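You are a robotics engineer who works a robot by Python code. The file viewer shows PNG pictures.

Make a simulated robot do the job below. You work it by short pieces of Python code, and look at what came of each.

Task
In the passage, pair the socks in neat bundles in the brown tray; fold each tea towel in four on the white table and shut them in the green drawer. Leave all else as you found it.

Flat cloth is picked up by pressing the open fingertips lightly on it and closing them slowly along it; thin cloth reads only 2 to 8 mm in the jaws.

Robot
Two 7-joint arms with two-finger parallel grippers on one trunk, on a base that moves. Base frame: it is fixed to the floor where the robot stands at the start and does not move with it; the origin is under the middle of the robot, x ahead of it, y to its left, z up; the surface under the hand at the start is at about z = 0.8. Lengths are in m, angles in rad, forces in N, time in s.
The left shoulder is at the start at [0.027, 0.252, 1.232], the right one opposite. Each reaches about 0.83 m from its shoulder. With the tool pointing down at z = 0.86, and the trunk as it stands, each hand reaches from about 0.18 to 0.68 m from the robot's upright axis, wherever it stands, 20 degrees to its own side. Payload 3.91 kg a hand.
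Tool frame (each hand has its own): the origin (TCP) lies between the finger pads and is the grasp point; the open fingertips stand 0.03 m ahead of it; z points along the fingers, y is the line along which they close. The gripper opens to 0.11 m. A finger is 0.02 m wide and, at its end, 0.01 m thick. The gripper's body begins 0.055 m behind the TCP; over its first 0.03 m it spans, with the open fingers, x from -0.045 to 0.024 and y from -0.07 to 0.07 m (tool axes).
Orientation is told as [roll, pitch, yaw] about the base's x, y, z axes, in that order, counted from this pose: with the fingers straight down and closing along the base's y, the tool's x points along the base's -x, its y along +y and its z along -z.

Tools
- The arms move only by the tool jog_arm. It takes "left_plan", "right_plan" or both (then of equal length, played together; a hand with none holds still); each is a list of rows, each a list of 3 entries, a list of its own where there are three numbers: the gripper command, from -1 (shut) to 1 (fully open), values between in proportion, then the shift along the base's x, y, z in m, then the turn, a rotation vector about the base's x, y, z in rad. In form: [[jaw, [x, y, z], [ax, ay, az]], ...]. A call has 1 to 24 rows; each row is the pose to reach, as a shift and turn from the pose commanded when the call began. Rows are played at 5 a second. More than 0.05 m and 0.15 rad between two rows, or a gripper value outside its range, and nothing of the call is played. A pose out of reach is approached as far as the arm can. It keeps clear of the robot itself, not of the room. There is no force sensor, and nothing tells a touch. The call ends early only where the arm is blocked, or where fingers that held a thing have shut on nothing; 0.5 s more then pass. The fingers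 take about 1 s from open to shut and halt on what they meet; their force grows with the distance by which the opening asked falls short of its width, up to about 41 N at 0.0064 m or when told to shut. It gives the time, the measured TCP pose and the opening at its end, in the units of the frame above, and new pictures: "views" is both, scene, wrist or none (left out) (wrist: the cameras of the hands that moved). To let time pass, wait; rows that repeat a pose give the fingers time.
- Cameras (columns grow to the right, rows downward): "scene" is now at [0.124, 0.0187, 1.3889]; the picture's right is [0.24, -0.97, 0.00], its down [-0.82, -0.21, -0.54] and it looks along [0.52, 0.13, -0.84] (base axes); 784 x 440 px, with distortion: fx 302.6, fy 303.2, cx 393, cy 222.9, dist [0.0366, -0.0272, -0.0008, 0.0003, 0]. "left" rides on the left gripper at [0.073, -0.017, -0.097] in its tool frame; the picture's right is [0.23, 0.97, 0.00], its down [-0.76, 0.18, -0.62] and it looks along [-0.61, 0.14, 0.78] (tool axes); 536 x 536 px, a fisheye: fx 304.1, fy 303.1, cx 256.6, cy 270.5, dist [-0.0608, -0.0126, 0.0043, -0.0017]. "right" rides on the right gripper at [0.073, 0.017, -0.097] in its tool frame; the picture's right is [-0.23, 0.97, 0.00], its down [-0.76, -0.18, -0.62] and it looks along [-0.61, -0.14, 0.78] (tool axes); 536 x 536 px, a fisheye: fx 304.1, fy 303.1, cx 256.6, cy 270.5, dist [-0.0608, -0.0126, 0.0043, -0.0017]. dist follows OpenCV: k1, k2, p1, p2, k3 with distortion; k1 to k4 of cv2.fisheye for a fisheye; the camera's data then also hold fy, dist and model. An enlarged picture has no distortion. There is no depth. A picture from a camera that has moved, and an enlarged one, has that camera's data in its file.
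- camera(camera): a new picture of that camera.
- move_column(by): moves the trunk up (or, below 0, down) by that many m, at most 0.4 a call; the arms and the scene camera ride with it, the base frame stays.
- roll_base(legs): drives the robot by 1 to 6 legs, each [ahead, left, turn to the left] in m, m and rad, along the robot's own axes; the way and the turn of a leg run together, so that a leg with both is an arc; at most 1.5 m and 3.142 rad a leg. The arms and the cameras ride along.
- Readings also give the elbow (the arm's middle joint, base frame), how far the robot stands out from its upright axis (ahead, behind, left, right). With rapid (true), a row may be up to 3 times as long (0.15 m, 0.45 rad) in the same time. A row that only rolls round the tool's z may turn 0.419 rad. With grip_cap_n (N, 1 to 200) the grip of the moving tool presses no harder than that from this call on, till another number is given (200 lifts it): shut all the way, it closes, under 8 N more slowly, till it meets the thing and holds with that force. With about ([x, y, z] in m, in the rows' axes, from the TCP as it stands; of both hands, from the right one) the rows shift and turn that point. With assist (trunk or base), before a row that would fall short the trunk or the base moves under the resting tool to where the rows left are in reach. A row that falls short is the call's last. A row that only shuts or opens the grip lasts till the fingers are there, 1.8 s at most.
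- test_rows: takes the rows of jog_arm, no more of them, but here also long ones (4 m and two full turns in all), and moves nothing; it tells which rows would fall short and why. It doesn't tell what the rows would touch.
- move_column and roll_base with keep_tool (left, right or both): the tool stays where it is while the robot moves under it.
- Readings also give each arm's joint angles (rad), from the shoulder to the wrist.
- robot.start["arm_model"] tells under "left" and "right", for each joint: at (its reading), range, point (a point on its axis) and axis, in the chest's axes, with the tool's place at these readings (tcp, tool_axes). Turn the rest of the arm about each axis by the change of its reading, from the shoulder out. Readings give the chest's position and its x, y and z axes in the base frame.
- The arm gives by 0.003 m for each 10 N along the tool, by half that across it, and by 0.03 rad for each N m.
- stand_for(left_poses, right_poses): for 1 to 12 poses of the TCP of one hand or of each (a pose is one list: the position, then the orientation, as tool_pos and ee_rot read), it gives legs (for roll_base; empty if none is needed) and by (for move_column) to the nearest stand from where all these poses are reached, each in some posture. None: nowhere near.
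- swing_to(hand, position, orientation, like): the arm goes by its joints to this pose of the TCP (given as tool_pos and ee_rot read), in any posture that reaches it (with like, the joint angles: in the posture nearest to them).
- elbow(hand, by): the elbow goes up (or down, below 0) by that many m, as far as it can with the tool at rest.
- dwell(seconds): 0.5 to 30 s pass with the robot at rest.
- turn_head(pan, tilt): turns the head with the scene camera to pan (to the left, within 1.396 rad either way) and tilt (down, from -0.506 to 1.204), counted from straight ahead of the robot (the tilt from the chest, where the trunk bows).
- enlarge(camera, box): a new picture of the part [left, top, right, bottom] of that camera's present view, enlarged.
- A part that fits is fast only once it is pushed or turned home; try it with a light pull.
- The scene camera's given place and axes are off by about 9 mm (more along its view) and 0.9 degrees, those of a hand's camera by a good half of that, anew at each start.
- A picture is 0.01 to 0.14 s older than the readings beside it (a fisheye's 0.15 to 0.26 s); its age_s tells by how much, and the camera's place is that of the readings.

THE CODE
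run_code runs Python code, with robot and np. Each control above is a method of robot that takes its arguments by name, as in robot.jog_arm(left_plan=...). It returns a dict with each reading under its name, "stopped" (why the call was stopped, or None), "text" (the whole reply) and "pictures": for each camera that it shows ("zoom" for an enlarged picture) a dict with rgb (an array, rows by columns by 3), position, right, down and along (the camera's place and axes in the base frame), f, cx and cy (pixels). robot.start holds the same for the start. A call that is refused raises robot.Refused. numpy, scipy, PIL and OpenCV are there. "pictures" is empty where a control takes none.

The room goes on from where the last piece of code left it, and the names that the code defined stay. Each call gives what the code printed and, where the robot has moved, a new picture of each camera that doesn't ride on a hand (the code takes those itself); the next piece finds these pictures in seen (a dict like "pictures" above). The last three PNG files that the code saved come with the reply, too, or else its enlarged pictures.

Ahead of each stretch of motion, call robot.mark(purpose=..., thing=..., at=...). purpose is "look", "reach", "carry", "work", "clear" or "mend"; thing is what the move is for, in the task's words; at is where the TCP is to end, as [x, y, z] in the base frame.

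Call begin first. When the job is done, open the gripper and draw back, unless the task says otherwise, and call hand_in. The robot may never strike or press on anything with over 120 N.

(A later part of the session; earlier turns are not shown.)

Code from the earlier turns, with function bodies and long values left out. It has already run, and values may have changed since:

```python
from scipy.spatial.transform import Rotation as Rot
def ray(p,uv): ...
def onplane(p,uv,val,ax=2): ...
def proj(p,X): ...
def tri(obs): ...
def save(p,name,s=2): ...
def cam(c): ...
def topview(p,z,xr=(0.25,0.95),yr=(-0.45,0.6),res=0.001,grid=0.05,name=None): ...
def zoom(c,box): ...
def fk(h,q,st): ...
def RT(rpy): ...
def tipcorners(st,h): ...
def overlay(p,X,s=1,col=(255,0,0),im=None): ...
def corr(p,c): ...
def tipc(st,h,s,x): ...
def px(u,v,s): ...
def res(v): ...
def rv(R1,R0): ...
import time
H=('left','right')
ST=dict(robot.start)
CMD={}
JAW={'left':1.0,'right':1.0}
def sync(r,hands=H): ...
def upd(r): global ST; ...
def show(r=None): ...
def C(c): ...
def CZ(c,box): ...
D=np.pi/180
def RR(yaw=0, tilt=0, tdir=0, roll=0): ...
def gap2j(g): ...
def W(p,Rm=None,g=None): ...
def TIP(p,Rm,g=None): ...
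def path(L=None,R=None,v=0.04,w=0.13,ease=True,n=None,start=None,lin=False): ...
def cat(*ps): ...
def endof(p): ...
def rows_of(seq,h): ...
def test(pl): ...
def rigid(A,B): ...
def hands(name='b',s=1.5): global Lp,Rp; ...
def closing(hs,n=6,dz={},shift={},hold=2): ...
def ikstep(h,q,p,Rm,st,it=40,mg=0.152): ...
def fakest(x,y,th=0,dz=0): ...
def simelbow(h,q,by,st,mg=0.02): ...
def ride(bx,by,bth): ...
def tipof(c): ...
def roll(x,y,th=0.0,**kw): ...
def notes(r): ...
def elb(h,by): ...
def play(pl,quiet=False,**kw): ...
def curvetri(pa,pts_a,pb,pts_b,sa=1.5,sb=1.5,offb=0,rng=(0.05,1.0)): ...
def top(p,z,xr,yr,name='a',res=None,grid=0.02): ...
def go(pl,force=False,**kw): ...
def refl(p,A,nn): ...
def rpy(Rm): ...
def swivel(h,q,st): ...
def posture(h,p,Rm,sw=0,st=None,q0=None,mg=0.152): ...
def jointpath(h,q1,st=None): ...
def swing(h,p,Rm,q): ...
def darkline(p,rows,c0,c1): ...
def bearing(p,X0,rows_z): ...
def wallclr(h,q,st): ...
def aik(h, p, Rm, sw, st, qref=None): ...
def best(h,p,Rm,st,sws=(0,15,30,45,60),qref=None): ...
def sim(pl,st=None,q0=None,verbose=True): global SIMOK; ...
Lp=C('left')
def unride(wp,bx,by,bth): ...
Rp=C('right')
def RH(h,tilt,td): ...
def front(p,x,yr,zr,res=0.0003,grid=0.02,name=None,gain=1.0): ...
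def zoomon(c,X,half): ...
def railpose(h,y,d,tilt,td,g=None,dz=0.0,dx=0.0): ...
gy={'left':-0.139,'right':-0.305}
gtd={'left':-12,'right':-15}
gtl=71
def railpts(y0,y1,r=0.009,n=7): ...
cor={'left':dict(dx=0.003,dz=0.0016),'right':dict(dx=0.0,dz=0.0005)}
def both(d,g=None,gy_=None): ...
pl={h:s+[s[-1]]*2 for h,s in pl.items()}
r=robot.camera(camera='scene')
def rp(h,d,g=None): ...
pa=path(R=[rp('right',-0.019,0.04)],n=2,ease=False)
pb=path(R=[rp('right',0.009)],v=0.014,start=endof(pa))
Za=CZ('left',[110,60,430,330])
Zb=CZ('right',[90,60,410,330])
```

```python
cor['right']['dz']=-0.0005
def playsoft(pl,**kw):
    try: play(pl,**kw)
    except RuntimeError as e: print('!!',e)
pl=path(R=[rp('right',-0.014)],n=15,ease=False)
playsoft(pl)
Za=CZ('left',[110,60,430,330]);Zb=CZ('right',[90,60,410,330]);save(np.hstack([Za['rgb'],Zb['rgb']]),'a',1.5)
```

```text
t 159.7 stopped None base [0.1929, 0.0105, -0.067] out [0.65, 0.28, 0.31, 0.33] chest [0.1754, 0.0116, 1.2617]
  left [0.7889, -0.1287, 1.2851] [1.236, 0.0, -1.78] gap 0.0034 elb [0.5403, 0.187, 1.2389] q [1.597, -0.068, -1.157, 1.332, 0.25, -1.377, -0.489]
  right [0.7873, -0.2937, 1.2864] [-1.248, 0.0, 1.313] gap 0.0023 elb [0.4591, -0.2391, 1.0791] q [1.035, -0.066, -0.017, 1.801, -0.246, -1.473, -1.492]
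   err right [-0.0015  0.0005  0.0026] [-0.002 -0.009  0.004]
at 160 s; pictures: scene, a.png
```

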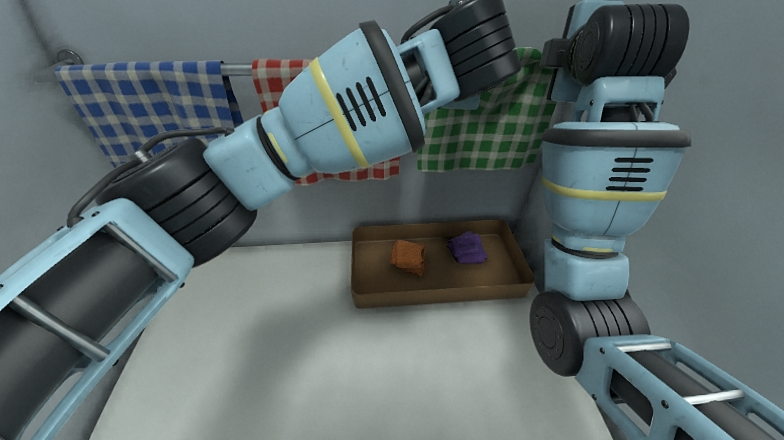

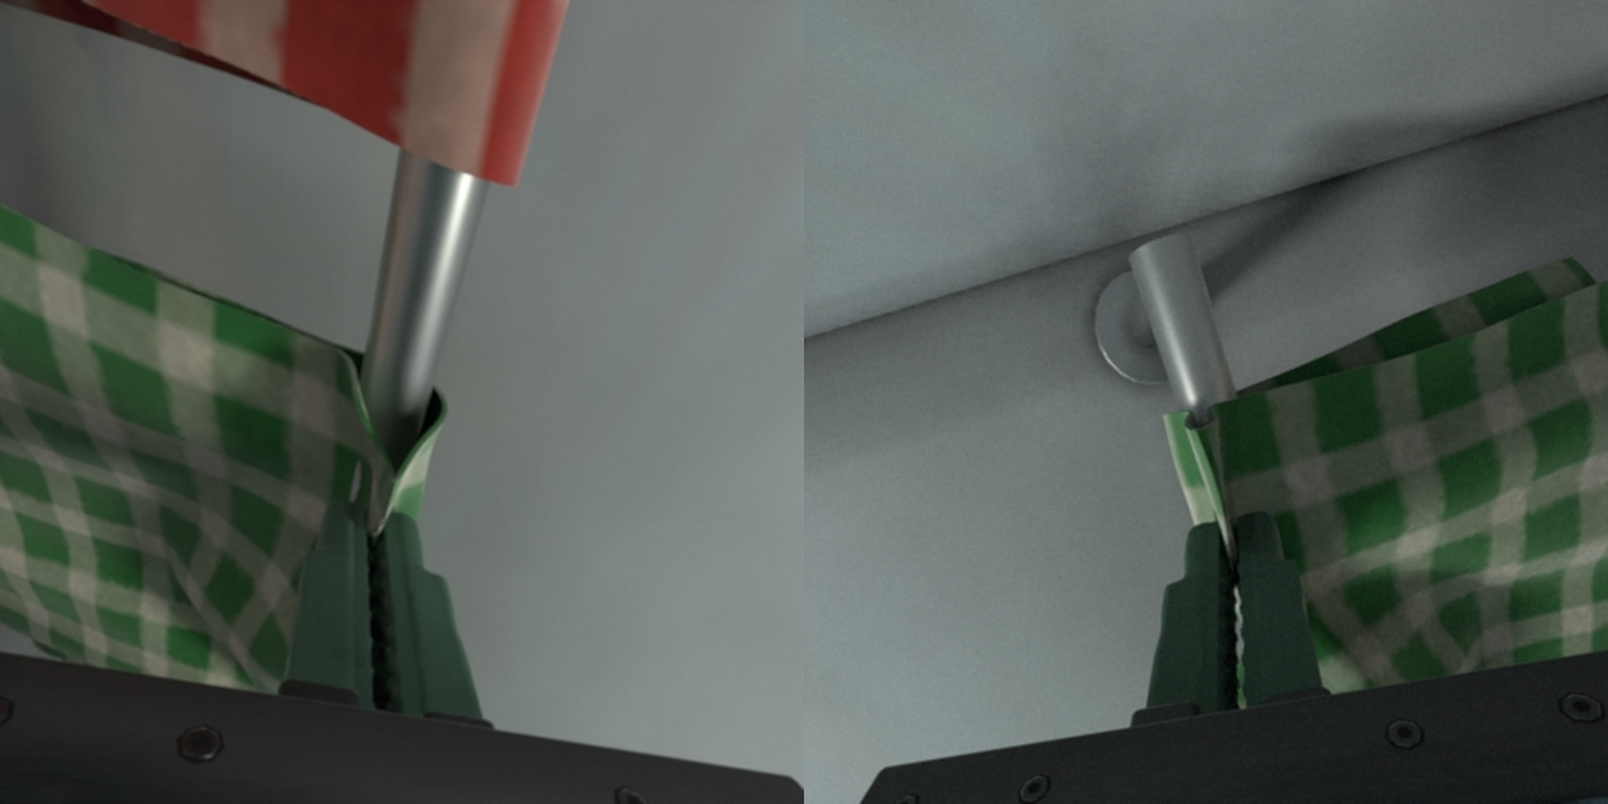

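```python
def uv(a): return np.array([np.cos(a*D),np.sin(a*D)])
def pair(c,phi,sep,z,tilt,g=None,splay=0.0):
    # two hands on a line across phi; fingers lean toward phi; wrists splayed apart; cameras outward
    o={}
    for h,s in(('left',1),('right',-1)):
        Rm=RR(phi-90*s,tilt,phi)
        Rm=Rot.from_rotvec(Rm[:,1]*splay*D*(1 if (np.cross(Rm[:,1],Rm[:,2])@np.array([*uv(phi+90),0]))*s<0 else -1)).as_matrix()@Rm
        o[h]=TIP([*(np.array(c)+s*sep/2*uv(phi+90)),z],Rm,g)
    return o
def P2(*prs,**kw): return path(L=[p['left'] for p in prs],R=[p['right'] for p in prs],**kw)
QREF={'left':[0.7,0.2,-0.6,1.7,0.3,-1.5,-1.0],'right':[0.7,0.2,-0.6,1.7,0.3,-1.5,-1.0]}
def score(B,prs,verbose=False,sws=(0,20,40,60)):
    s2=fakest(*B);w=9
    for pr in prs:
        o=[]
        for h in H:
            a=best(h,pr[h][0],pr[h][1],s2,sws=sws,qref=QREF[h]);w=min(w,a[0]);o+=[h[0],round(a[0],2),a[1],None if a[2] is None else a[2].round(2)]
        if verbose: print('  ',*o)
    return w
def keyposes(Wc,phi,Pk,phik):
    Wc=np.array(Wc);ph2=phi+90 if phi<0 else phi-90
    return [pair(Wc+0.09*uv(phi),phi,0.166,1.02,55),pair(Wc-0.095*uv(phi),phi,0.166,0.812,35),pair(Wc,ph2,0.14,0.80,0,splay=5),pair(Wc,ph2,0.14,0.92,25,splay=5),pair(np.array(Pk)+0.11*uv(phik),phik,0.14,0.92,35,splay=5),pair(Pk,phik,0.14,0.812,30,splay=5)]
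t0=time.time()
for phi,Wc in((-45,(0.52,-0.10)),(40,(0.51,-0.10))):
  kp=keyposes(Wc,phi,(0.435,-0.18),0)
  res_=sorted([(round(score((bx,by,bt*D),kp),2),bx,by,bt) for bx in(-0.02,0.02,0.06) for by in(-0.05,-0.01) for bt in(-16,-8,0)],reverse=True)
  print(phi,res_[:5]);b=res_[0];score((b[1],b[2],b[3]*D),kp,True)
print(time.time()-t0)
```

```text
-45 [(np.float64(0.52), 0.02, -0.01, 0), (np.float64(0.29), 0.02, -0.05, 0), (np.float64(0.11), 0.06, -0.01, -8), (np.float64(0.02), 0.06, -0.01, 0), (np.float64(-0.01), 0.06, -0.05, -8)]
   l 1.18 20 [ 0.92 -0.1  -0.58  1.28  0.5  -1.04 -1.71] r 0.52 20 [ 0.63  0.07 -0.61  1.88 -0.64 -1.93 -0.56]
   l 2.6 20 [ 0.47  0.14 -0.55  1.57  0.43 -1.19 -1.8 ] r 0.69 20 [ 0.43  0.06 -0.98  1.7  -0.34 -1.9   0.05]
   l 1.72 40 [ 0.88 -0.04 -1.05  1.16  0.61 -1.53  0.16] r 0.73 0 [ 0.94 -0.13 -0.12  0.73  0.07 -1.6  -2.18]
   l 1.0 60 [ 1.16 -0.05 -1.36  1.43  0.57 -1.86  0.49] r 1.29 0 [ 0.72 -0.04 -0.06  1.46  0.36 -1.77 -2.19]
   l 1.11 40 [ 0.95 -0.11 -1.08  1.33  0.18 -1.46 -0.5 ] r 1.2 0 [ 0.43  0.    0.01  1.87  0.1  -1.56 -1.59]
   l 1.46 40 [ 0.75 -0.03 -1.28  1.46  0.12 -1.44 -0.29] r 1.19 0 [ 0.05 -0.    0.02  1.99  0.1  -1.4  -1.61]
40 [(np.float64(-0.2), -0.02, -0.05, -16), (np.float64(-0.28), 0.02, -0.05, -8), (np.float64(-0.46), 0.06, -0.01, 0), (np.float64(-0.46), 0.02, -0.01, -8), (np.float64(-0.49), 0.06, -0.05, 0)]
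   l -0.18 20 [ 0.69  0.04 -0.6   1.76 -0.71 -2.03 -0.45] r 0.68 20 [ 1.07 -0.18 -0.55  0.94  0.76 -0.96 -2.06]
   l 0.56 60 [ 0.95  0.11 -1.49  1.48  0.39 -1.92  0.72] r 0.23 0 [ 0.57 -0.11 -0.23  1.27  0.41 -1.27 -2.33]
   l 0.54 0 [ 0.97 -0.1  -0.09  0.68  0.08 -1.57 -2.03] r 0.78 40 [ 0.96 -0.11 -1.01  0.94  0.64 -1.46 -0.14]
   l 1.4 0 [ 0.71 -0.03 -0.04  1.48  0.3  -1.72 -2.03] r 0.81 40 [ 0.97 -0.11 -1.07  1.38  0.24 -1.82  0.03]
   l 2.1 20 [ 0.68  0.05 -0.58  1.6  -0.06 -1.57 -0.75] r -0.2 0 [ 0.71 -0.19 -0.27  1.38  0.06 -1.37 -1.55]
   l 2.33 20 [ 0.43  0.11 -0.76  1.7  -0.11 -1.5  -0.55] r 0.37 0 [ 0.36 -0.08 -0.33  1.61  0.06 -1.33 -1.54]
26.010435104370117
at 160 s; pictures: none, as the robot has not moved
```

```python
tl0=tipof(CMD['left']);tr0=tipof(CMD['right']);SEP=float(np.linalg.norm(tl0-tr0));print(SEP,tl0,tr0)
robot.mark(purpose='carry',thing='green tea towel to the white table',at=[0.45,-0.03,0.84])
def sh(d,tilt,td): return {h:TIP(t+np.array(d),RH(h,tilt,td)) for h,t in(('left',tl0),('right',tr0))}
pa=P2(sh([-0.02,0.003,0.025],73,-13),sh([-0.06,0.012,0.12],80,-11),sh([-0.115,0.025,0.175],88,-10),v=0.03)
go(pa,grip_cap_n=200);hands('a')
```

```text
0.16690572970233425 [ 0.8178 -0.1347  1.2761] [ 0.8162 -0.3016  1.2741]
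 sim left n 8 wall clr 0.213 @ 0 elb y 0.192 0.198 zmin 1.243 maxerr 0.0 q2min -0.06 q [ 1.83 -0.04 -1.08  1.67  0.18 -1.69 -0.46]
 sim right n 8 wall clr 0.023 @ 1 elb y -0.242 -0.239 zmin 1.081 maxerr 0.0 q2min -0.07 q [ 1.27 -0.07 -0.03  2.12 -0.18 -1.73 -1.59]
t 161.9 stopped None base [0.1929, 0.0105, -0.067] out [0.53, 0.28, 0.32, 0.33] chest [0.1768, 0.0112, 1.2617]
  left [0.6729, -0.1046, 1.452] [1.536, -0.003, -1.746] gap 0.0025 elb [0.538, 0.1948, 1.3131] q [1.819, -0.047, -1.07, 1.676, 0.164, -1.698, -0.471]
  right [0.6717, -0.271, 1.4501] [-1.538, -0.002, 1.397] gap 0.0023 elb [0.4932, -0.236, 1.1478] q [1.267, -0.084, -0.031, 2.126, -0.192, -1.726, -1.599]
   err left [-0.0004 -0.0001 -0.0001] [-0.003  0.    -0.001]
   err right [ 0.      0.0004 -0.    ] [ 0.002 -0.002  0.001]
at 162 s; pictures: scene, a.png
```

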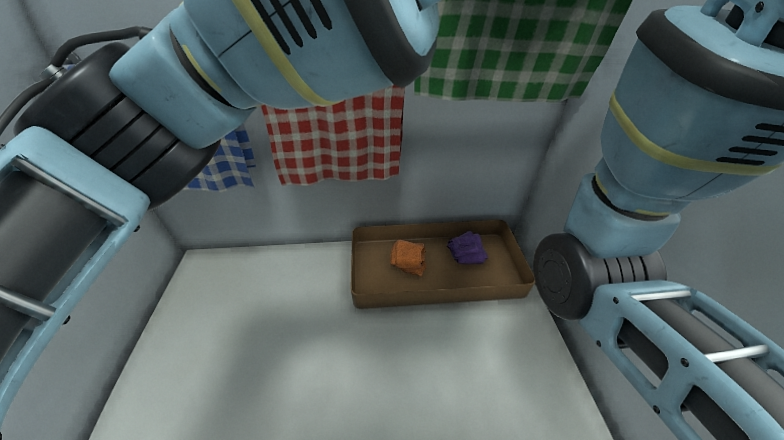

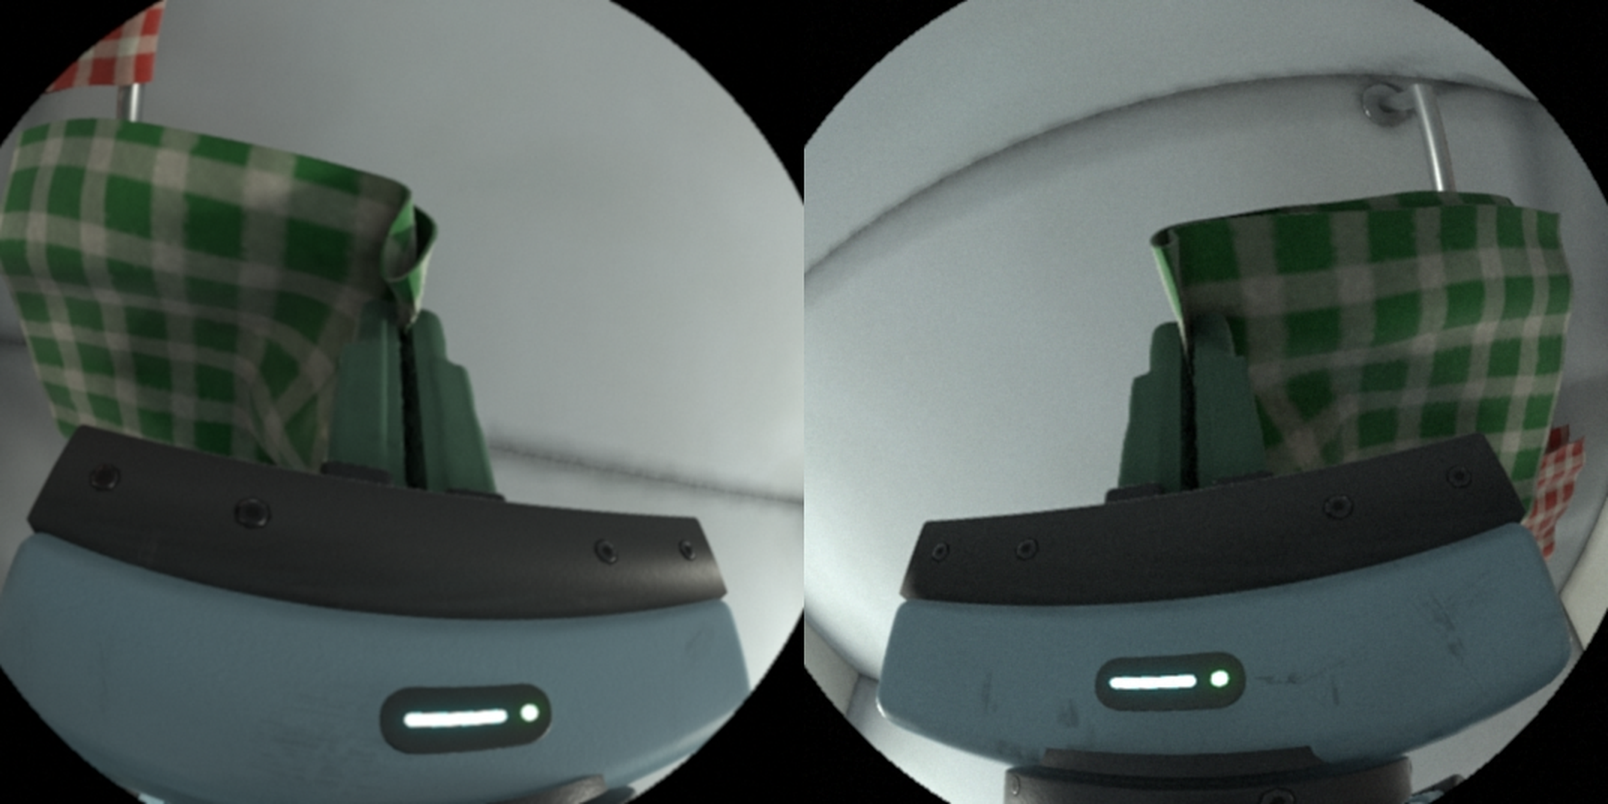

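```python
roll(0.02,-0.01,0.0)
def pair(c,phi,sep,z,tilt,g=None,splay=0.0):
    o={};sp=splay if isinstance(splay,(tuple,list)) else (splay,splay)
    for h,s,a in(('left',1,sp[0]),('right',-1,sp[1])):
        Rm=RR(phi-90*s,tilt,phi)
        Rm=Rot.from_rotvec(Rm[:,1]*a*D*(1 if (np.cross(Rm[:,1],Rm[:,2])@np.array([*uv(phi+90),0]))*s<0 else -1)).as_matrix()@Rm
        o[h]=TIP([*(np.array(c)+s*sep/2*uv(phi+90)),z],Rm,g)
    return o
Wc=np.array([0.508,-0.10]);phi=-43;sp=0.171
def laypath(Wc,phi,sp,spl):
    u=uv(phi)
    return [pair(Wc+0.10*u,phi,sp,1.03,68,splay=spl)],[pair(Wc+0.078*u,phi,sp,0.985,64,splay=spl),pair(Wc+0.005*u,phi,sp,0.91,55,splay=spl),pair(Wc-0.06*u,phi,sp,0.845,46,splay=spl),pair(Wc-0.10*u,phi,sp,0.814,42,splay=spl)]
a_,b_=laypath(Wc,phi,sp,(10,0))
c0=(tipof(CMD['left'])+tipof(CMD['right']))/2;print(c0)
pa=P2(pair(c0[:2]*0.5+0.5*(Wc+0.1*uv(phi)),-22,sp,1.24,80,splay=(10,-3)),*a_,v=0.04);pb=P2(*b_,v=0.024,start=endof(pa))
sim(pa);sim(cat(pa,pb));test(cat(pa,pb))
```

```text
t 166.5 stopped None base [0.0231, -0.0122, -0.007] out [0.53, 0.28, 0.32, 0.33] chest [0.0081, -0.0104, 1.2615]
  left [0.5117, -0.0915, 1.4513] [1.534, -0.004, -1.675] gap 0.0025 elb [0.3549, 0.199, 1.3131] q [1.817, -0.047, -1.07, 1.674, 0.164, -1.698, -0.471]
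  right [0.5218, -0.2577, 1.4495] [-1.536, -0.001, 1.466] gap 0.0023 elb [0.34, -0.2348, 1.148] q [1.267, -0.082, -0.03, 2.126, -0.192, -1.726, -1.599]
[ 0.5466 -0.1777  1.4493]
 sim left n 12 wall clr 0.14 @ 8 elb y 0.21 0.323 zmin 1.152 maxerr 0.0001 q2min -0.01 q [ 1.45  0.29 -1.64  1.32  0.83 -0.22 -0.93]
 sim right n 12 wall clr 0.049 @ 0 elb y -0.234 -0.195 zmin 0.949 maxerr 0.0 q2min -0.17 q [ 0.37 -0.17 -0.41  1.93 -1.08 -1.5  -0.76]
 sim left n 25 wall clr 0.064 @ 24 elb y 0.21 0.399 zmin 1.122 maxerr 0.0001 q2min -0.01 q [ 1.24  0.58 -1.82  1.62  0.78 -0.4  -0.93]
 sim right n 25 wall clr 0.049 @ 0 elb y -0.234 -0.163 zmin 0.939 maxerr 0.0002 q2min -0.25 q [ 0.01 -0.25 -0.63  1.74 -0.98 -1.56 -0.34]
 test: every row is in reach
at 167 s; pictures: scene
```

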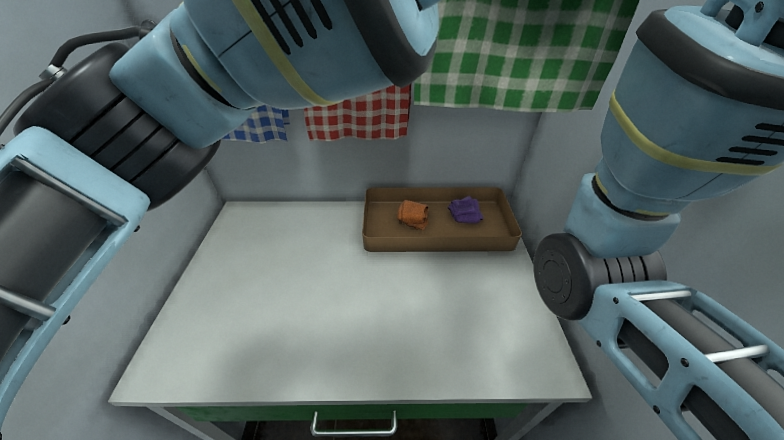

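```python
go(pa);hands('a');Z=CZ('scene',[380,180,640,380]);save(Z,'b',1.3)
```

```text
sim left n 12 wall clr 0.14 @ 8 elb y 0.21 0.323 zmin 1.152 maxerr 0.0001 q2min -0.01 q [ 1.45  0.29 -1.64  1.32  0.83 -0.22 -0.93]
 sim right n 12 wall clr 0.049 @ 0 elb y -0.234 -0.195 zmin 0.949 maxerr 0.0 q2min -0.17 q [ 0.37 -0.17 -0.41  1.93 -1.08 -1.5  -0.76]
t 172.1 stopped None base [0.0229, -0.0123, -0.007] out [0.62, 0.28, 0.39, 0.31] chest [0.0072, -0.0105, 1.2616]
  left [0.6216, -0.0835, 1.0408] [1.194, -0.061, -2.484] gap 0.0025 elb [0.3452, 0.3069, 1.1758] q [1.445, 0.288, -1.639, 1.318, 0.812, -0.218, -0.913]
  right [0.5016, -0.2122, 1.0408] [-1.185, 0.003, 0.826] gap 0.0023 elb [0.1409, -0.2151, 0.9491] q [0.4, -0.103, -0.463, 1.937, -1.028, -1.56, -0.726]
   err left [-0.0014 -0.0003 -0.0003] [ 0.001 -0.004 -0.001]
   err right [-0.0009 -0.0004 -0.0004] [-0.001  0.003  0.006]
at 173 s; pictures: scene, a.png, b.png
```

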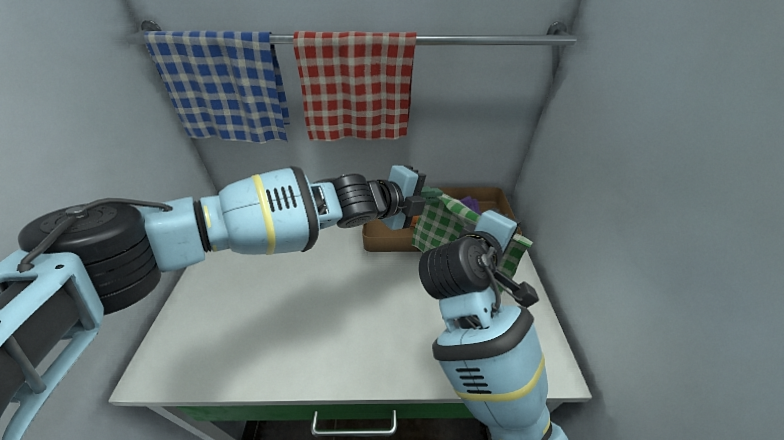

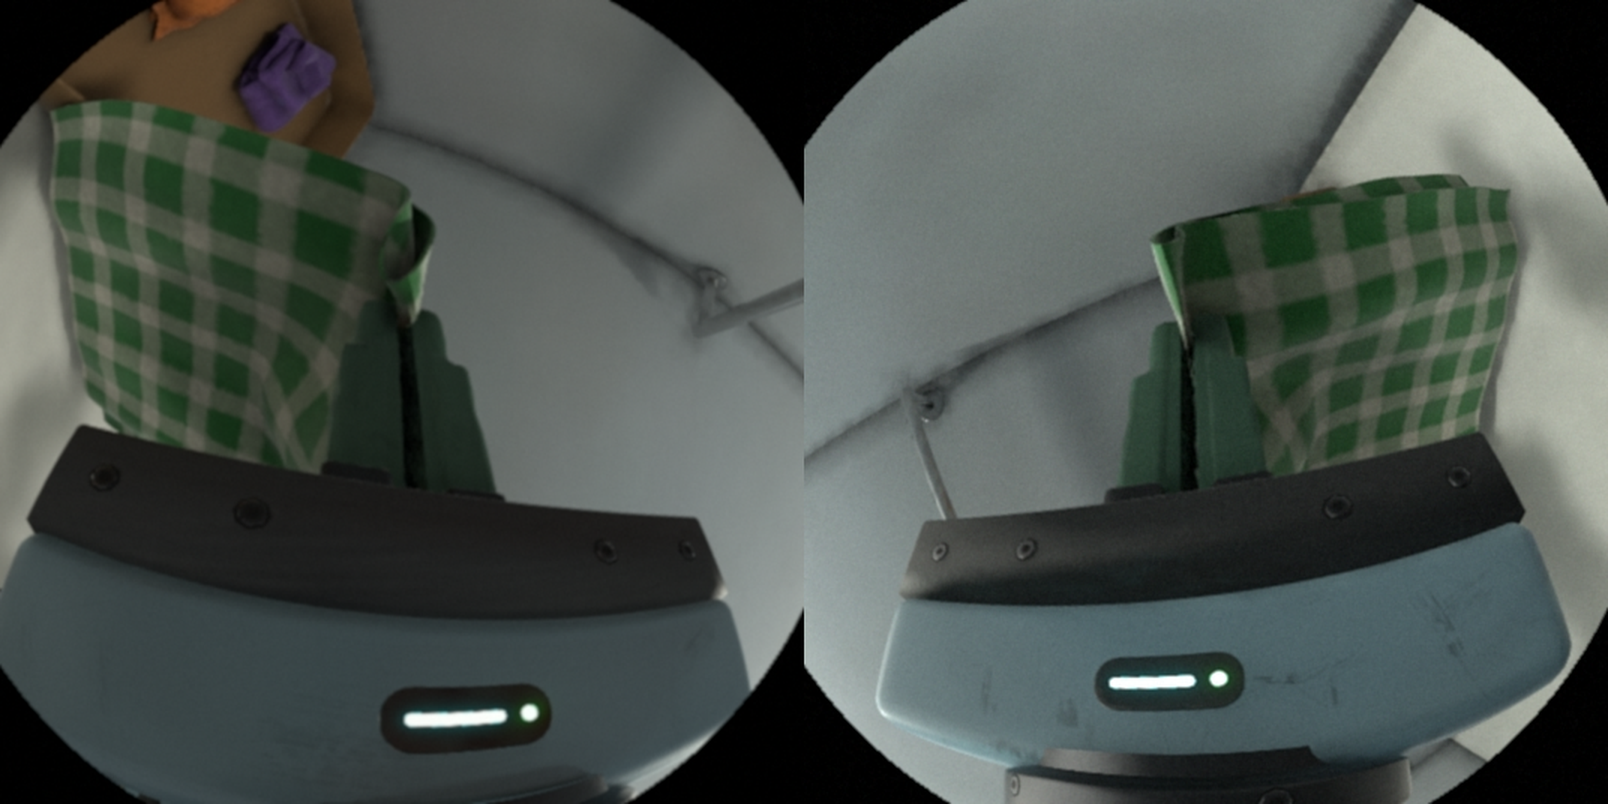

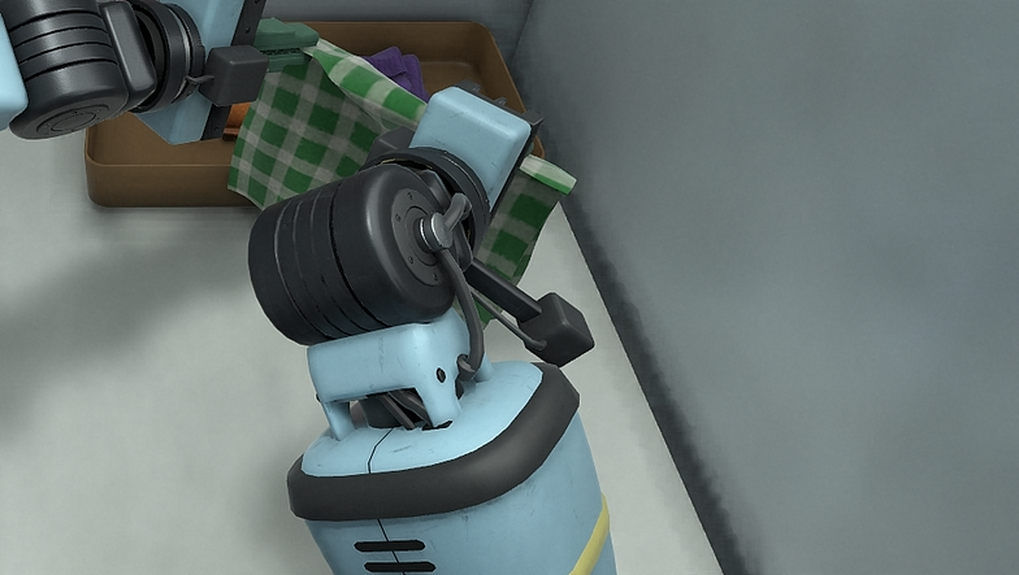

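```python
robot.mark(purpose='work',thing='green tea towel: lay it folded in half on the white table',at=[0.42,-0.02,0.84])
pb=P2(*b_,v=0.024)
go(pb);hands('a');Z=CZ('scene',[340,220,640,400]);save(Z,'b',1.3)
```

```text
sim left n 13 wall clr 0.065 @ 12 elb y 0.308 0.398 zmin 1.124 maxerr 0.0001 q2min 0.29 q [ 1.25  0.58 -1.84  1.62  0.78 -0.39 -0.91]
 sim right n 13 wall clr 0.073 @ 0 elb y -0.213 -0.163 zmin 0.936 maxerr 0.0002 q2min -0.25 q [ 0.01 -0.25 -0.63  1.74 -0.98 -1.56 -0.34]
t 176.1 stopped None base [0.0229, -0.0123, -0.007] out [0.48, 0.28, 0.48, 0.32] chest [0.0075, -0.0105, 1.2615]
  left [0.4806, 0.0482, 0.8365] [0.745, -0.131, -2.442] gap 0.0025 elb [0.2892, 0.4, 1.1238] q [1.248, 0.583, -1.834, 1.623, 0.77, -0.384, -0.911]
  right [0.361, -0.0808, 0.8365] [-0.733, -0.002, 0.817] gap 0.0023 elb [0.0992, -0.248, 0.933] q [0.297, 0.031, -0.972, 1.745, -0.599, -1.869, -0.028]
   err left [-0.0017  0.0002  0.0005] [-0.004 -0.002 -0.003]
   err right [-0.0009 -0.0002  0.0002] [ 0.001 -0.001 -0.003]
at 176 s; pictures: scene, a.png, b.png
```

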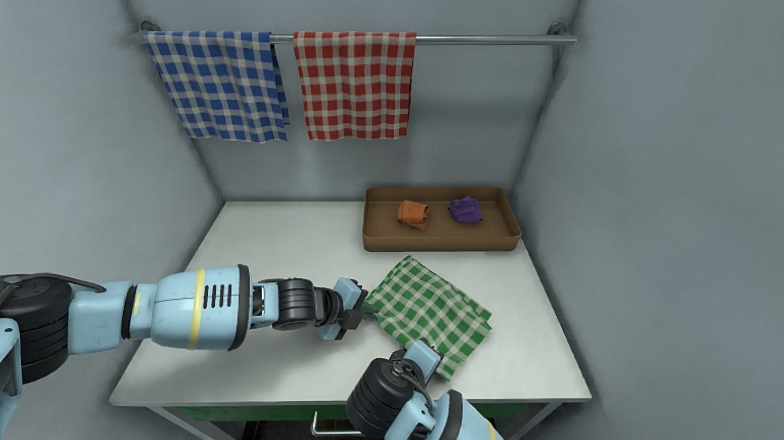

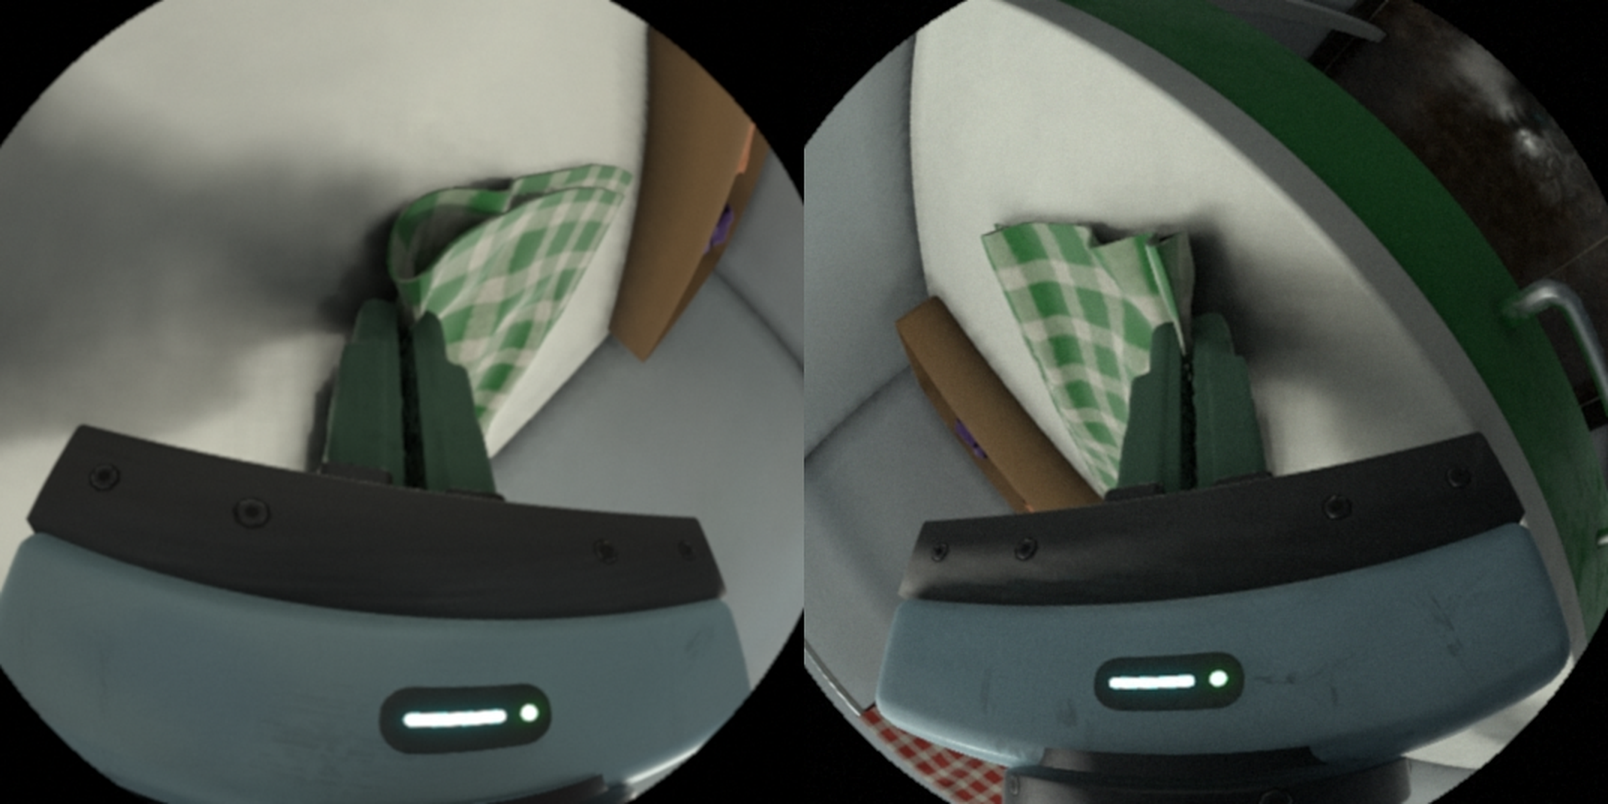

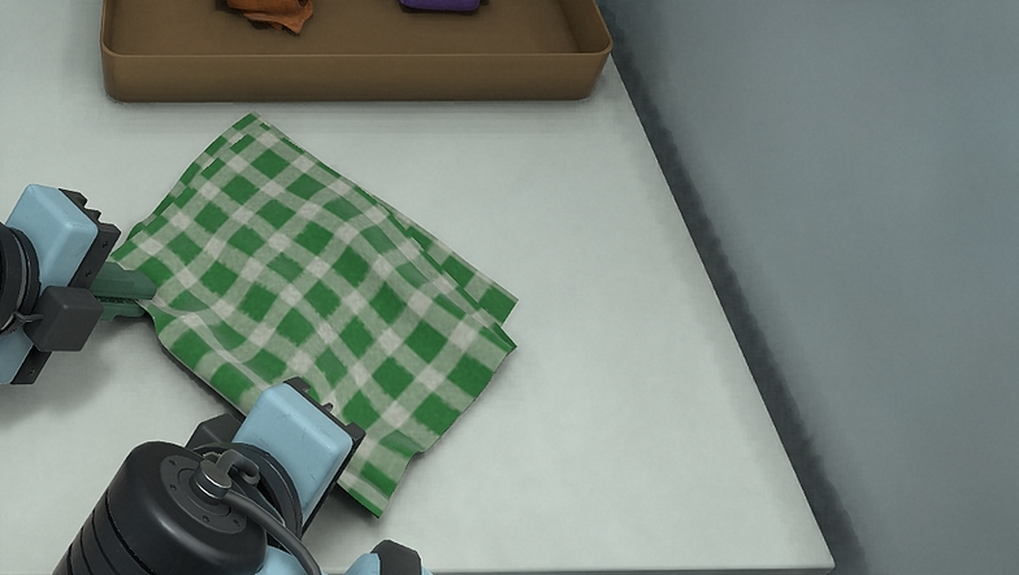

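```python
u=uv(phi);spl=(10,0)
pa=P2(pair(Wc-0.113*u,phi,sp+0.002,0.812,43,splay=spl),n=2)
robot.mark(purpose='clear',thing='green tea towel',at=[0.40,0.0,0.88])
pb=P2(pair(Wc-0.114*u,phi,sp+0.002,0.817,43,0.022,splay=spl),n=2,ease=False,start=endof(pa))
pc=P2(pair(Wc-0.135*u,phi,sp+0.002,0.832,42,0.03,splay=spl),pair(Wc-0.135*u,phi,sp+0.006,0.865,38,0.045,splay=spl),start=endof(pb),v=0.025)
go(cat(pa,pb,pc))
Z=CZ('scene',[330,235,560,405]);top(Z,0.803,(0.31,0.69),(-0.29,0.12),'a',res=0.0004)
```

```text
sim left n 8 wall clr 0.031 @ 6 elb y 0.404 0.432 zmin 1.119 maxerr 0.0001 q2min 0.6 q [ 1.38  0.7  -1.86  1.83  0.89 -0.52 -0.92]
 sim right n 8 wall clr 0.073 @ 0 elb y -0.241 -0.178 zmin 0.93 maxerr 0.0001 q2min -0.19 q [ 0.09 -0.19 -0.8   1.9  -0.87 -1.85 -0.35]
right hand would fall short: row 7, 8 (row 7: the arm would meet the robot's body; short by 0.016 m and 0.035 rad; another posture of the arm reaches the last pose; with assist the robot looks for a place from which the rows are in reach)
Traceback (most recent call last):
  File "code91", line 7, in <module>
    go(cat(pa,pb,pc))
    ~~^^^^^^^^^^^^^^^
  File "code36", line 21, in go
    if not ok and not force: raise RuntimeError('not played')
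                             ^^^^^^^^^^^^^^^^^^^^^^^^^^^^^^^^
RuntimeError: not played
at 176 s; pictures: scene
```

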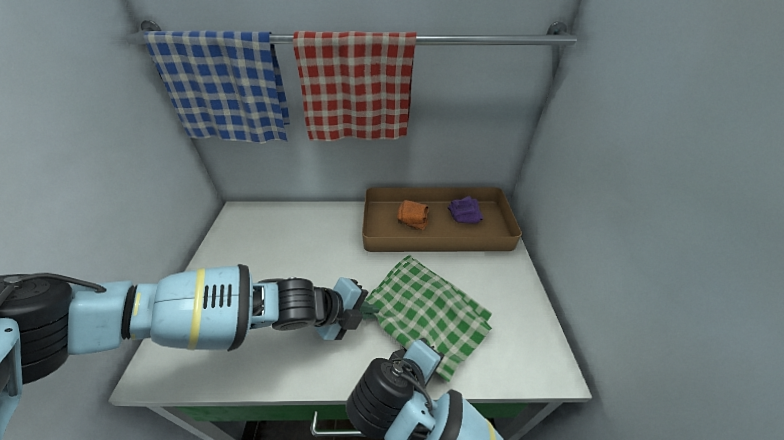

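```python
e1=pair(Wc-0.134*u,phi,sp+0.002,0.833,42,0.03,splay=(10,10));e2=pair(Wc-0.128*u,phi,sp+0.006,0.868,36,0.045,splay=(8,24))
pc=P2(e1,e2,start=endof(pb),v=0.025)
go(cat(pa,pb,pc))
Z=CZ('scene',[330,235,560,405]);top(Z,0.803,(0.31,0.69),(-0.29,0.12),'a',res=0.0004)
```

```text
sim left n 9 wall clr 0.032 @ 5 elb y 0.404 0.431 zmin 1.119 maxerr 0.0002 q2min 0.6 q [ 1.39  0.67 -1.84  1.83  0.89 -0.6  -0.89]
 sim right n 9 wall clr 0.016 @ 8 elb y -0.308 -0.233 zmin 0.926 maxerr 0.0001 q2min -0.01 q [ 0.15  0.21 -0.95  2.17 -0.5  -1.62 -0.1 ]
t 178.6 stopped None base [0.0229, -0.0123, -0.007] out [0.47, 0.28, 0.51, 0.38] chest [0.0077, -0.0106, 1.2612]
  left [0.4634, 0.0669, 0.8921] [0.632, -0.112, -2.407] gap 0.0452 elb [0.2919, 0.4238, 1.1649] q [1.388, 0.667, -1.841, 1.834, 0.885, -0.606, -0.895]
  right [0.3327, -0.0758, 0.8901] [-0.67, -0.335, 1.077] gap 0.0454 elb [0.073, -0.3239, 0.9332] q [0.222, 0.26, -1.023, 2.173, -0.454, -1.662, -0.017]
   err left [-0.0014 -0.0001  0.0001] [ 0.001  0.    -0.003]
   err right [-0.0012 -0.0004 -0.0001] [0.001 0.002 0.001]
at 179 s; pictures: scene, a.png
```

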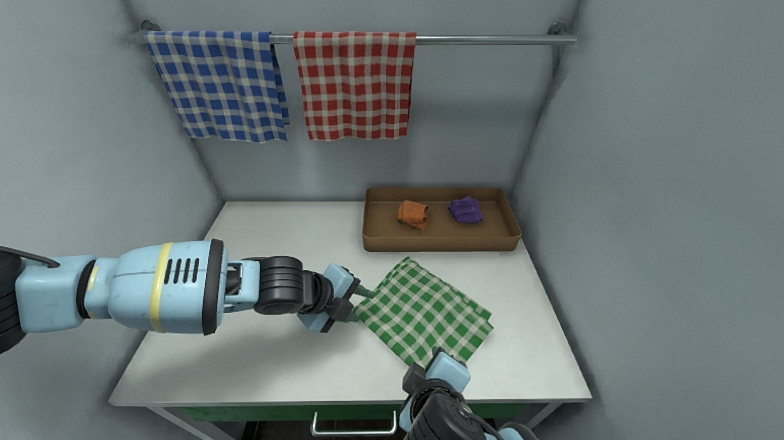

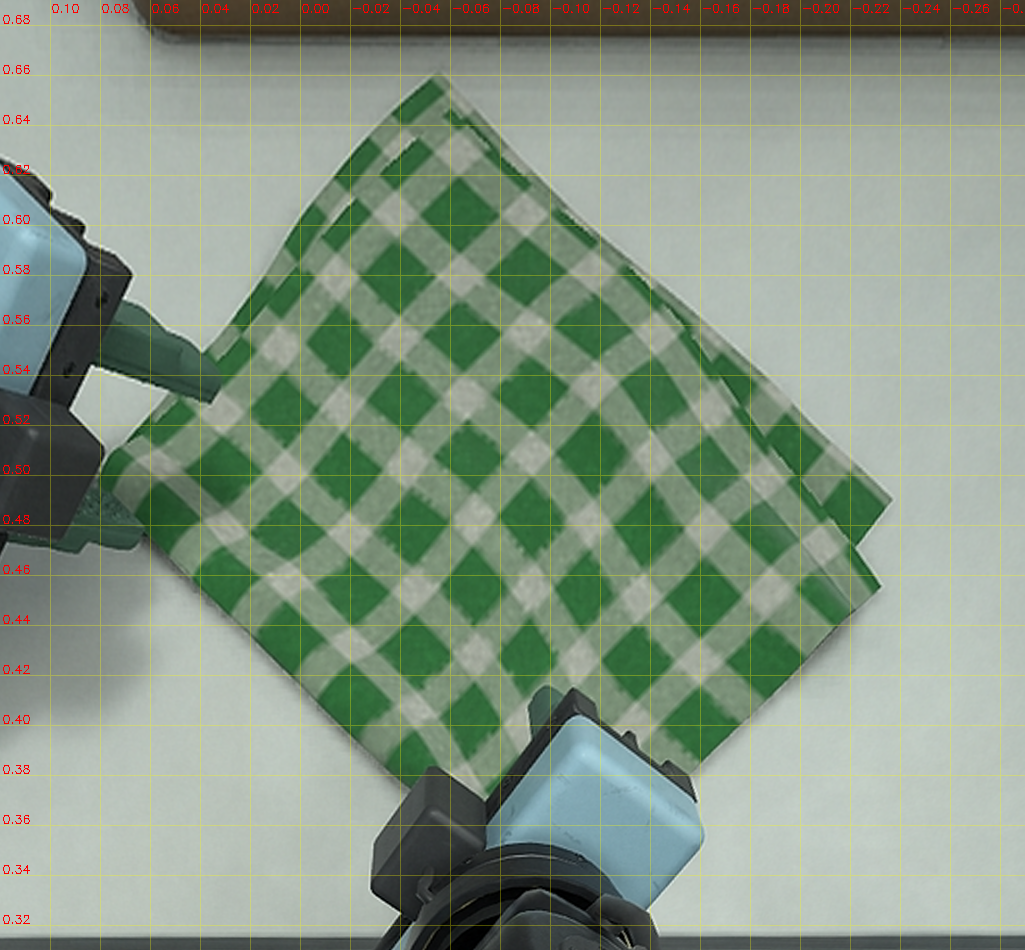

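```python
M0=np.array([0.415,-0.007]);ph=-43.3;Wm=M0+0.105*uv(ph);ph2=ph+90;sp2=0.14
hv=pair(Wm,ph2,sp2,0.85,3,0.045,splay=(5,5));dn=pair(Wm,ph2,sp2,0.80,0,0.045,splay=(4,4))
qs={}
for h,sw in(('right',0),('left',42)):
    q1,e,m=aik(h,hv[h][0],hv[h][1],sw,ST,QREF[h]);qs[h]=q1;print(h,q1,e,m);T,E=jointpath(h,q1)
    q0=np.array(ST[h+'_joint angles']);print(min(wallclr(h,q0+(q1-q0)*f,ST) for f in np.linspace(0.05,1,20)))
st0={h:(hv[h][0],hv[h][1],-1) for h in H};Pk=np.array([0.435,-0.18])
pl=P2(dn,pair(Wm,ph2,sp2,0.86,15,splay=4),pair(Wm+[0.015,-0.02],ph2-15,sp2,0.925,28,splay=4),pair(Pk+[0.105,0],0,sp2,0.925,38,splay=4),pair(Pk+[0.06,0],0,sp2,0.865,37,splay=4),pair(Pk,0,sp2,0.813,35,splay=4),start=st0,v=0.03)
sim(pl,q0=qs)
```

```text
right [ 0.7859 -0.1345 -0.1723  1.1717  0.1054 -1.845  -2.1444] 8.130442566874851e-16 0.1621254414000488
 jp tip min [ 0.3529 -0.157   0.8439] max [ 0.5424 -0.0777  0.8682] elb y -0.324 -0.214
0.0061860402060394115
left [ 0.8742  0.0699 -1.0757  1.4981  0.6108 -1.7308  0.333 ] 7.254349223275951e-16 0.2763101921149078
 jp tip min [ 0.4405 -0.031   0.85  ] max [0.4902 0.0522 0.868 ] elb y 0.238 0.424
0.047864052417968386
 sim left n 17 wall clr 0.226 @ 0 elb y 0.2 0.237 zmin 1.013 maxerr 0.0002 q2min -0.03 q [ 1.04 -0.01 -1.68  1.49  0.29 -1.4   0.09]
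 sim right n 17 wall clr 0.031 @ 10 elb y -0.223 -0.203 zmin 0.93 maxerr 0.0001 q2min -0.19 q [-0.   -0.19  0.14  2.04  0.03 -1.29 -1.81]
at 179 s; pictures: none, as the robot has not moved
```

```python
robot.mark(purpose='reach',thing='green tea towel',at=[0.542,-0.127,0.83])
swing('right',hv['right'][0],hv['right'][1],qs['right']);swing('left',hv['left'][0],hv['left'][1],qs['left'])
dn=pair(Wm,ph2,sp2,0.80,0,0.045,splay=(4,4));dn['left']=(dn['left'][0]+[0,0,0.001],*dn['left'][1:])
go(P2(pair(Wm,ph2,sp2,0.818,0,0.045,splay=4),dn,v=0.02));hands('a')
```

```text
t 182.0 stopped None base [0.0229, -0.0123, -0.007] out [0.59, 0.28, 0.51, 0.31] chest [0.0074, -0.0105, 1.2614]
  left [0.4635, 0.0668, 0.8922] [0.632, -0.112, -2.407] gap 0.0452 elb [0.2921, 0.4238, 1.1661] q [1.388, 0.667, -1.841, 1.834, 0.885, -0.604, -0.895]
  right [0.5431, -0.1295, 0.8797] [-0.051, -0.088, 2.389] gap 0.0454 elb [0.253, -0.219, 1.017] q [0.791, -0.115, -0.208, 1.168, 0.143, -1.841, -2.119]
t 184.5 stopped None base [0.0229, -0.0123, -0.007] out [0.59, 0.28, 0.32, 0.31] chest [0.0071, -0.0107, 1.2616]
  left [0.4373, -0.03, 0.8805] [0.051, -0.089, -0.758] gap 0.0452 elb [0.2619, 0.237, 1.0211] q [0.862, 0.066, -1.061, 1.499, 0.599, -1.735, 0.326]
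  right [0.543, -0.1299, 0.8798] [-0.052, -0.087, 2.388] gap 0.0454 elb [0.2518, -0.219, 1.0171] q [0.789, -0.113, -0.206, 1.168, 0.145, -1.84, -2.117]
 sim left n 4 wall clr 0.227 @ 0 elb y 0.233 0.236 zmin 1.012 maxerr 0.0002 q2min 0.05 q [ 0.82  0.05 -1.07  1.36  0.61 -1.61  0.26]
 sim right n 4 wall clr 0.073 @ 0 elb y -0.219 -0.216 zmin 1.018 maxerr 0.0002 q2min -0.12 q [ 0.8  -0.12 -0.24  0.98  0.11 -1.7  -2.12]
t 185.8 stopped None base [0.0229, -0.0123, -0.007] out [0.59, 0.28, 0.32, 0.31] chest [0.0063, -0.0104, 1.2619]
  left [0.439, -0.0299, 0.8328] [0.005, -0.07, -0.754] gap 0.0452 elb [0.2529, 0.231, 1.0131] q [0.822, 0.051, -1.066, 1.36, 0.602, -1.616, 0.264]
  right [0.544, -0.1288, 0.8318] [0.001, -0.066, 2.382] gap 0.0454 elb [0.2547, -0.217, 1.0209] q [0.803, -0.119, -0.243, 0.984, 0.119, -1.705, -2.11]
   err left [ 0.0001 -0.0003  0.0019] [ 0.004 -0.004  0.002]
   err right [ 0.0001 -0.0003  0.0019] [-0.003 -0.002 -0.004]
at 186 s; pictures: scene, a.png
```

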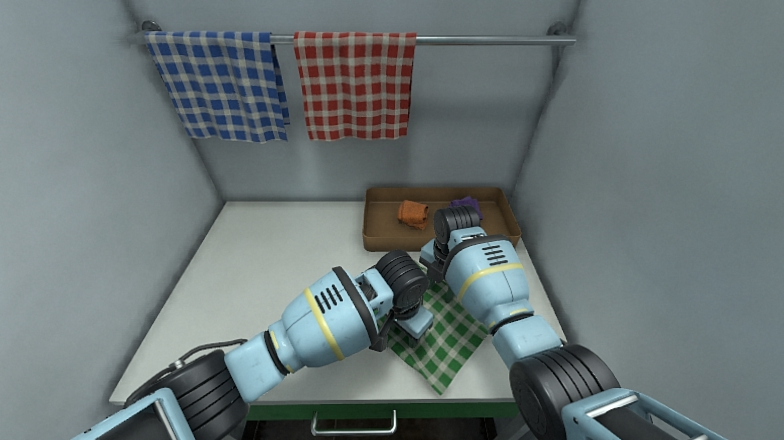

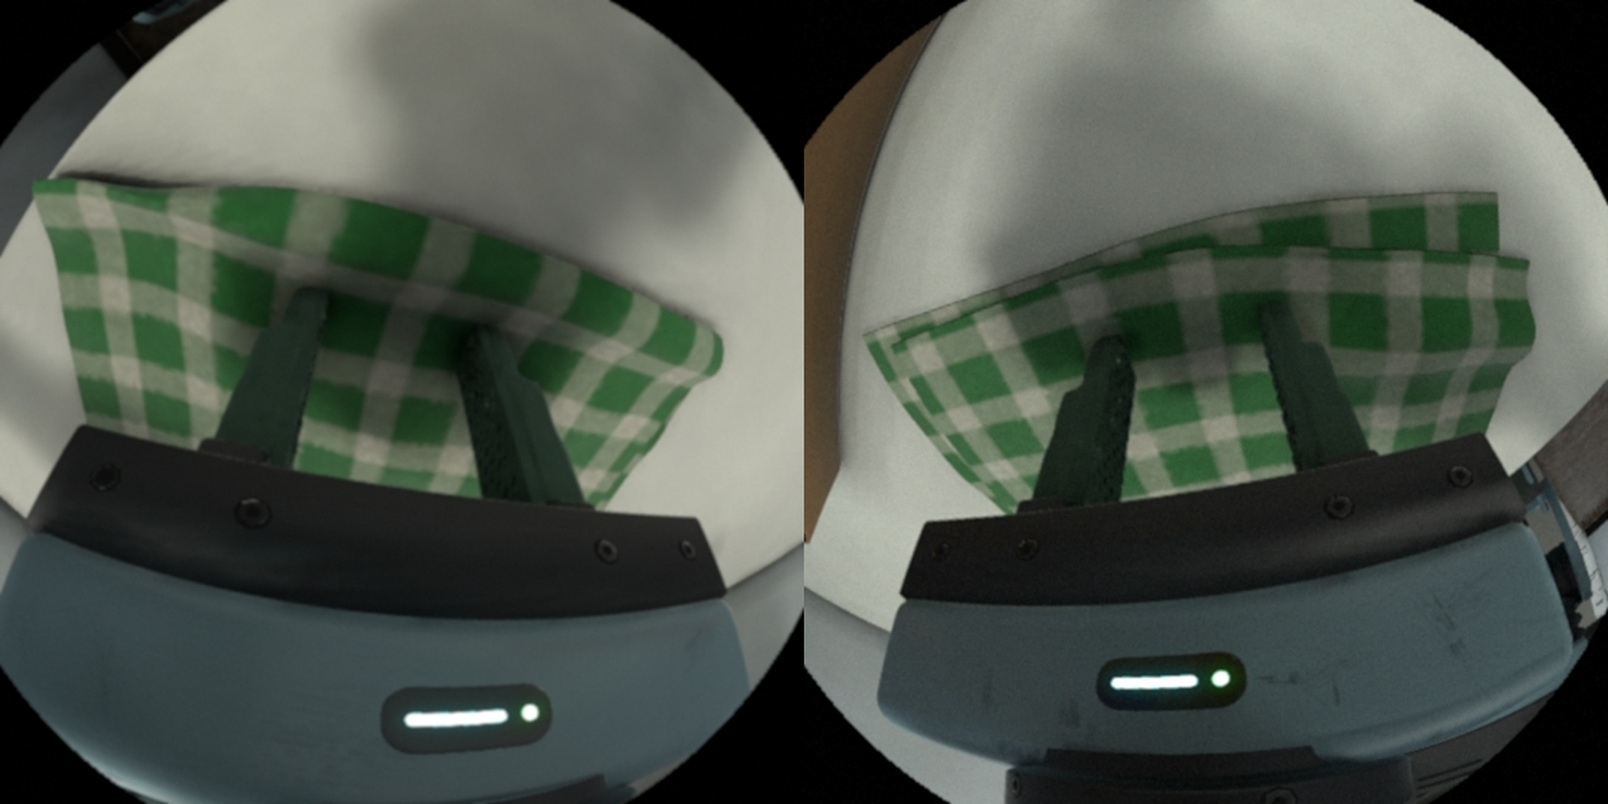

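```python
for nm,p,pts in(('L',Lp,[(36,182),(722,340)]),('R',Rp,[(864-804,335),(1496-804,193),(897-804,345),(1528-804,259)])):
    X=onplane(p,[px(*a,1.5) for a in pts],0.804)[:,:2];print(nm,np.round((X-Wm)@np.array([uv(ph),uv(ph2)]).T,3))
play(closing(H,n=7));hands('a')
```

```text
L [[-0.11  -0.133]
 [-0.106  0.123]]
R [[ 0.115  0.122]
 [ 0.114 -0.113]
 [ 0.105  0.107]
 [ 0.087 -0.132]]
t 189.5 stopped None base [0.0229, -0.0123, -0.007] out [0.59, 0.28, 0.32, 0.31] chest [0.0066, -0.0104, 1.2617]
  left [0.4387, -0.0298, 0.8329] [-0.004, -0.07, -0.755] gap 0.0023 elb [0.2521, 0.232, 1.0122] q [0.82, 0.052, -1.061, 1.363, 0.609, -1.614, 0.258]
  right [0.5439, -0.1277, 0.8316] [-0.002, -0.063, 2.384] gap 0.0022 elb [0.2548, -0.2171, 1.02] q [0.799, -0.119, -0.246, 0.993, 0.117, -1.703, -2.108]
   err left [-0.0002 -0.0002  0.002 ] [-0.003  0.003  0.   ]
   err right [0.     0.0008 0.0017] [-0.003 -0.006 -0.002]
at 190 s; pictures: scene, a.png
```

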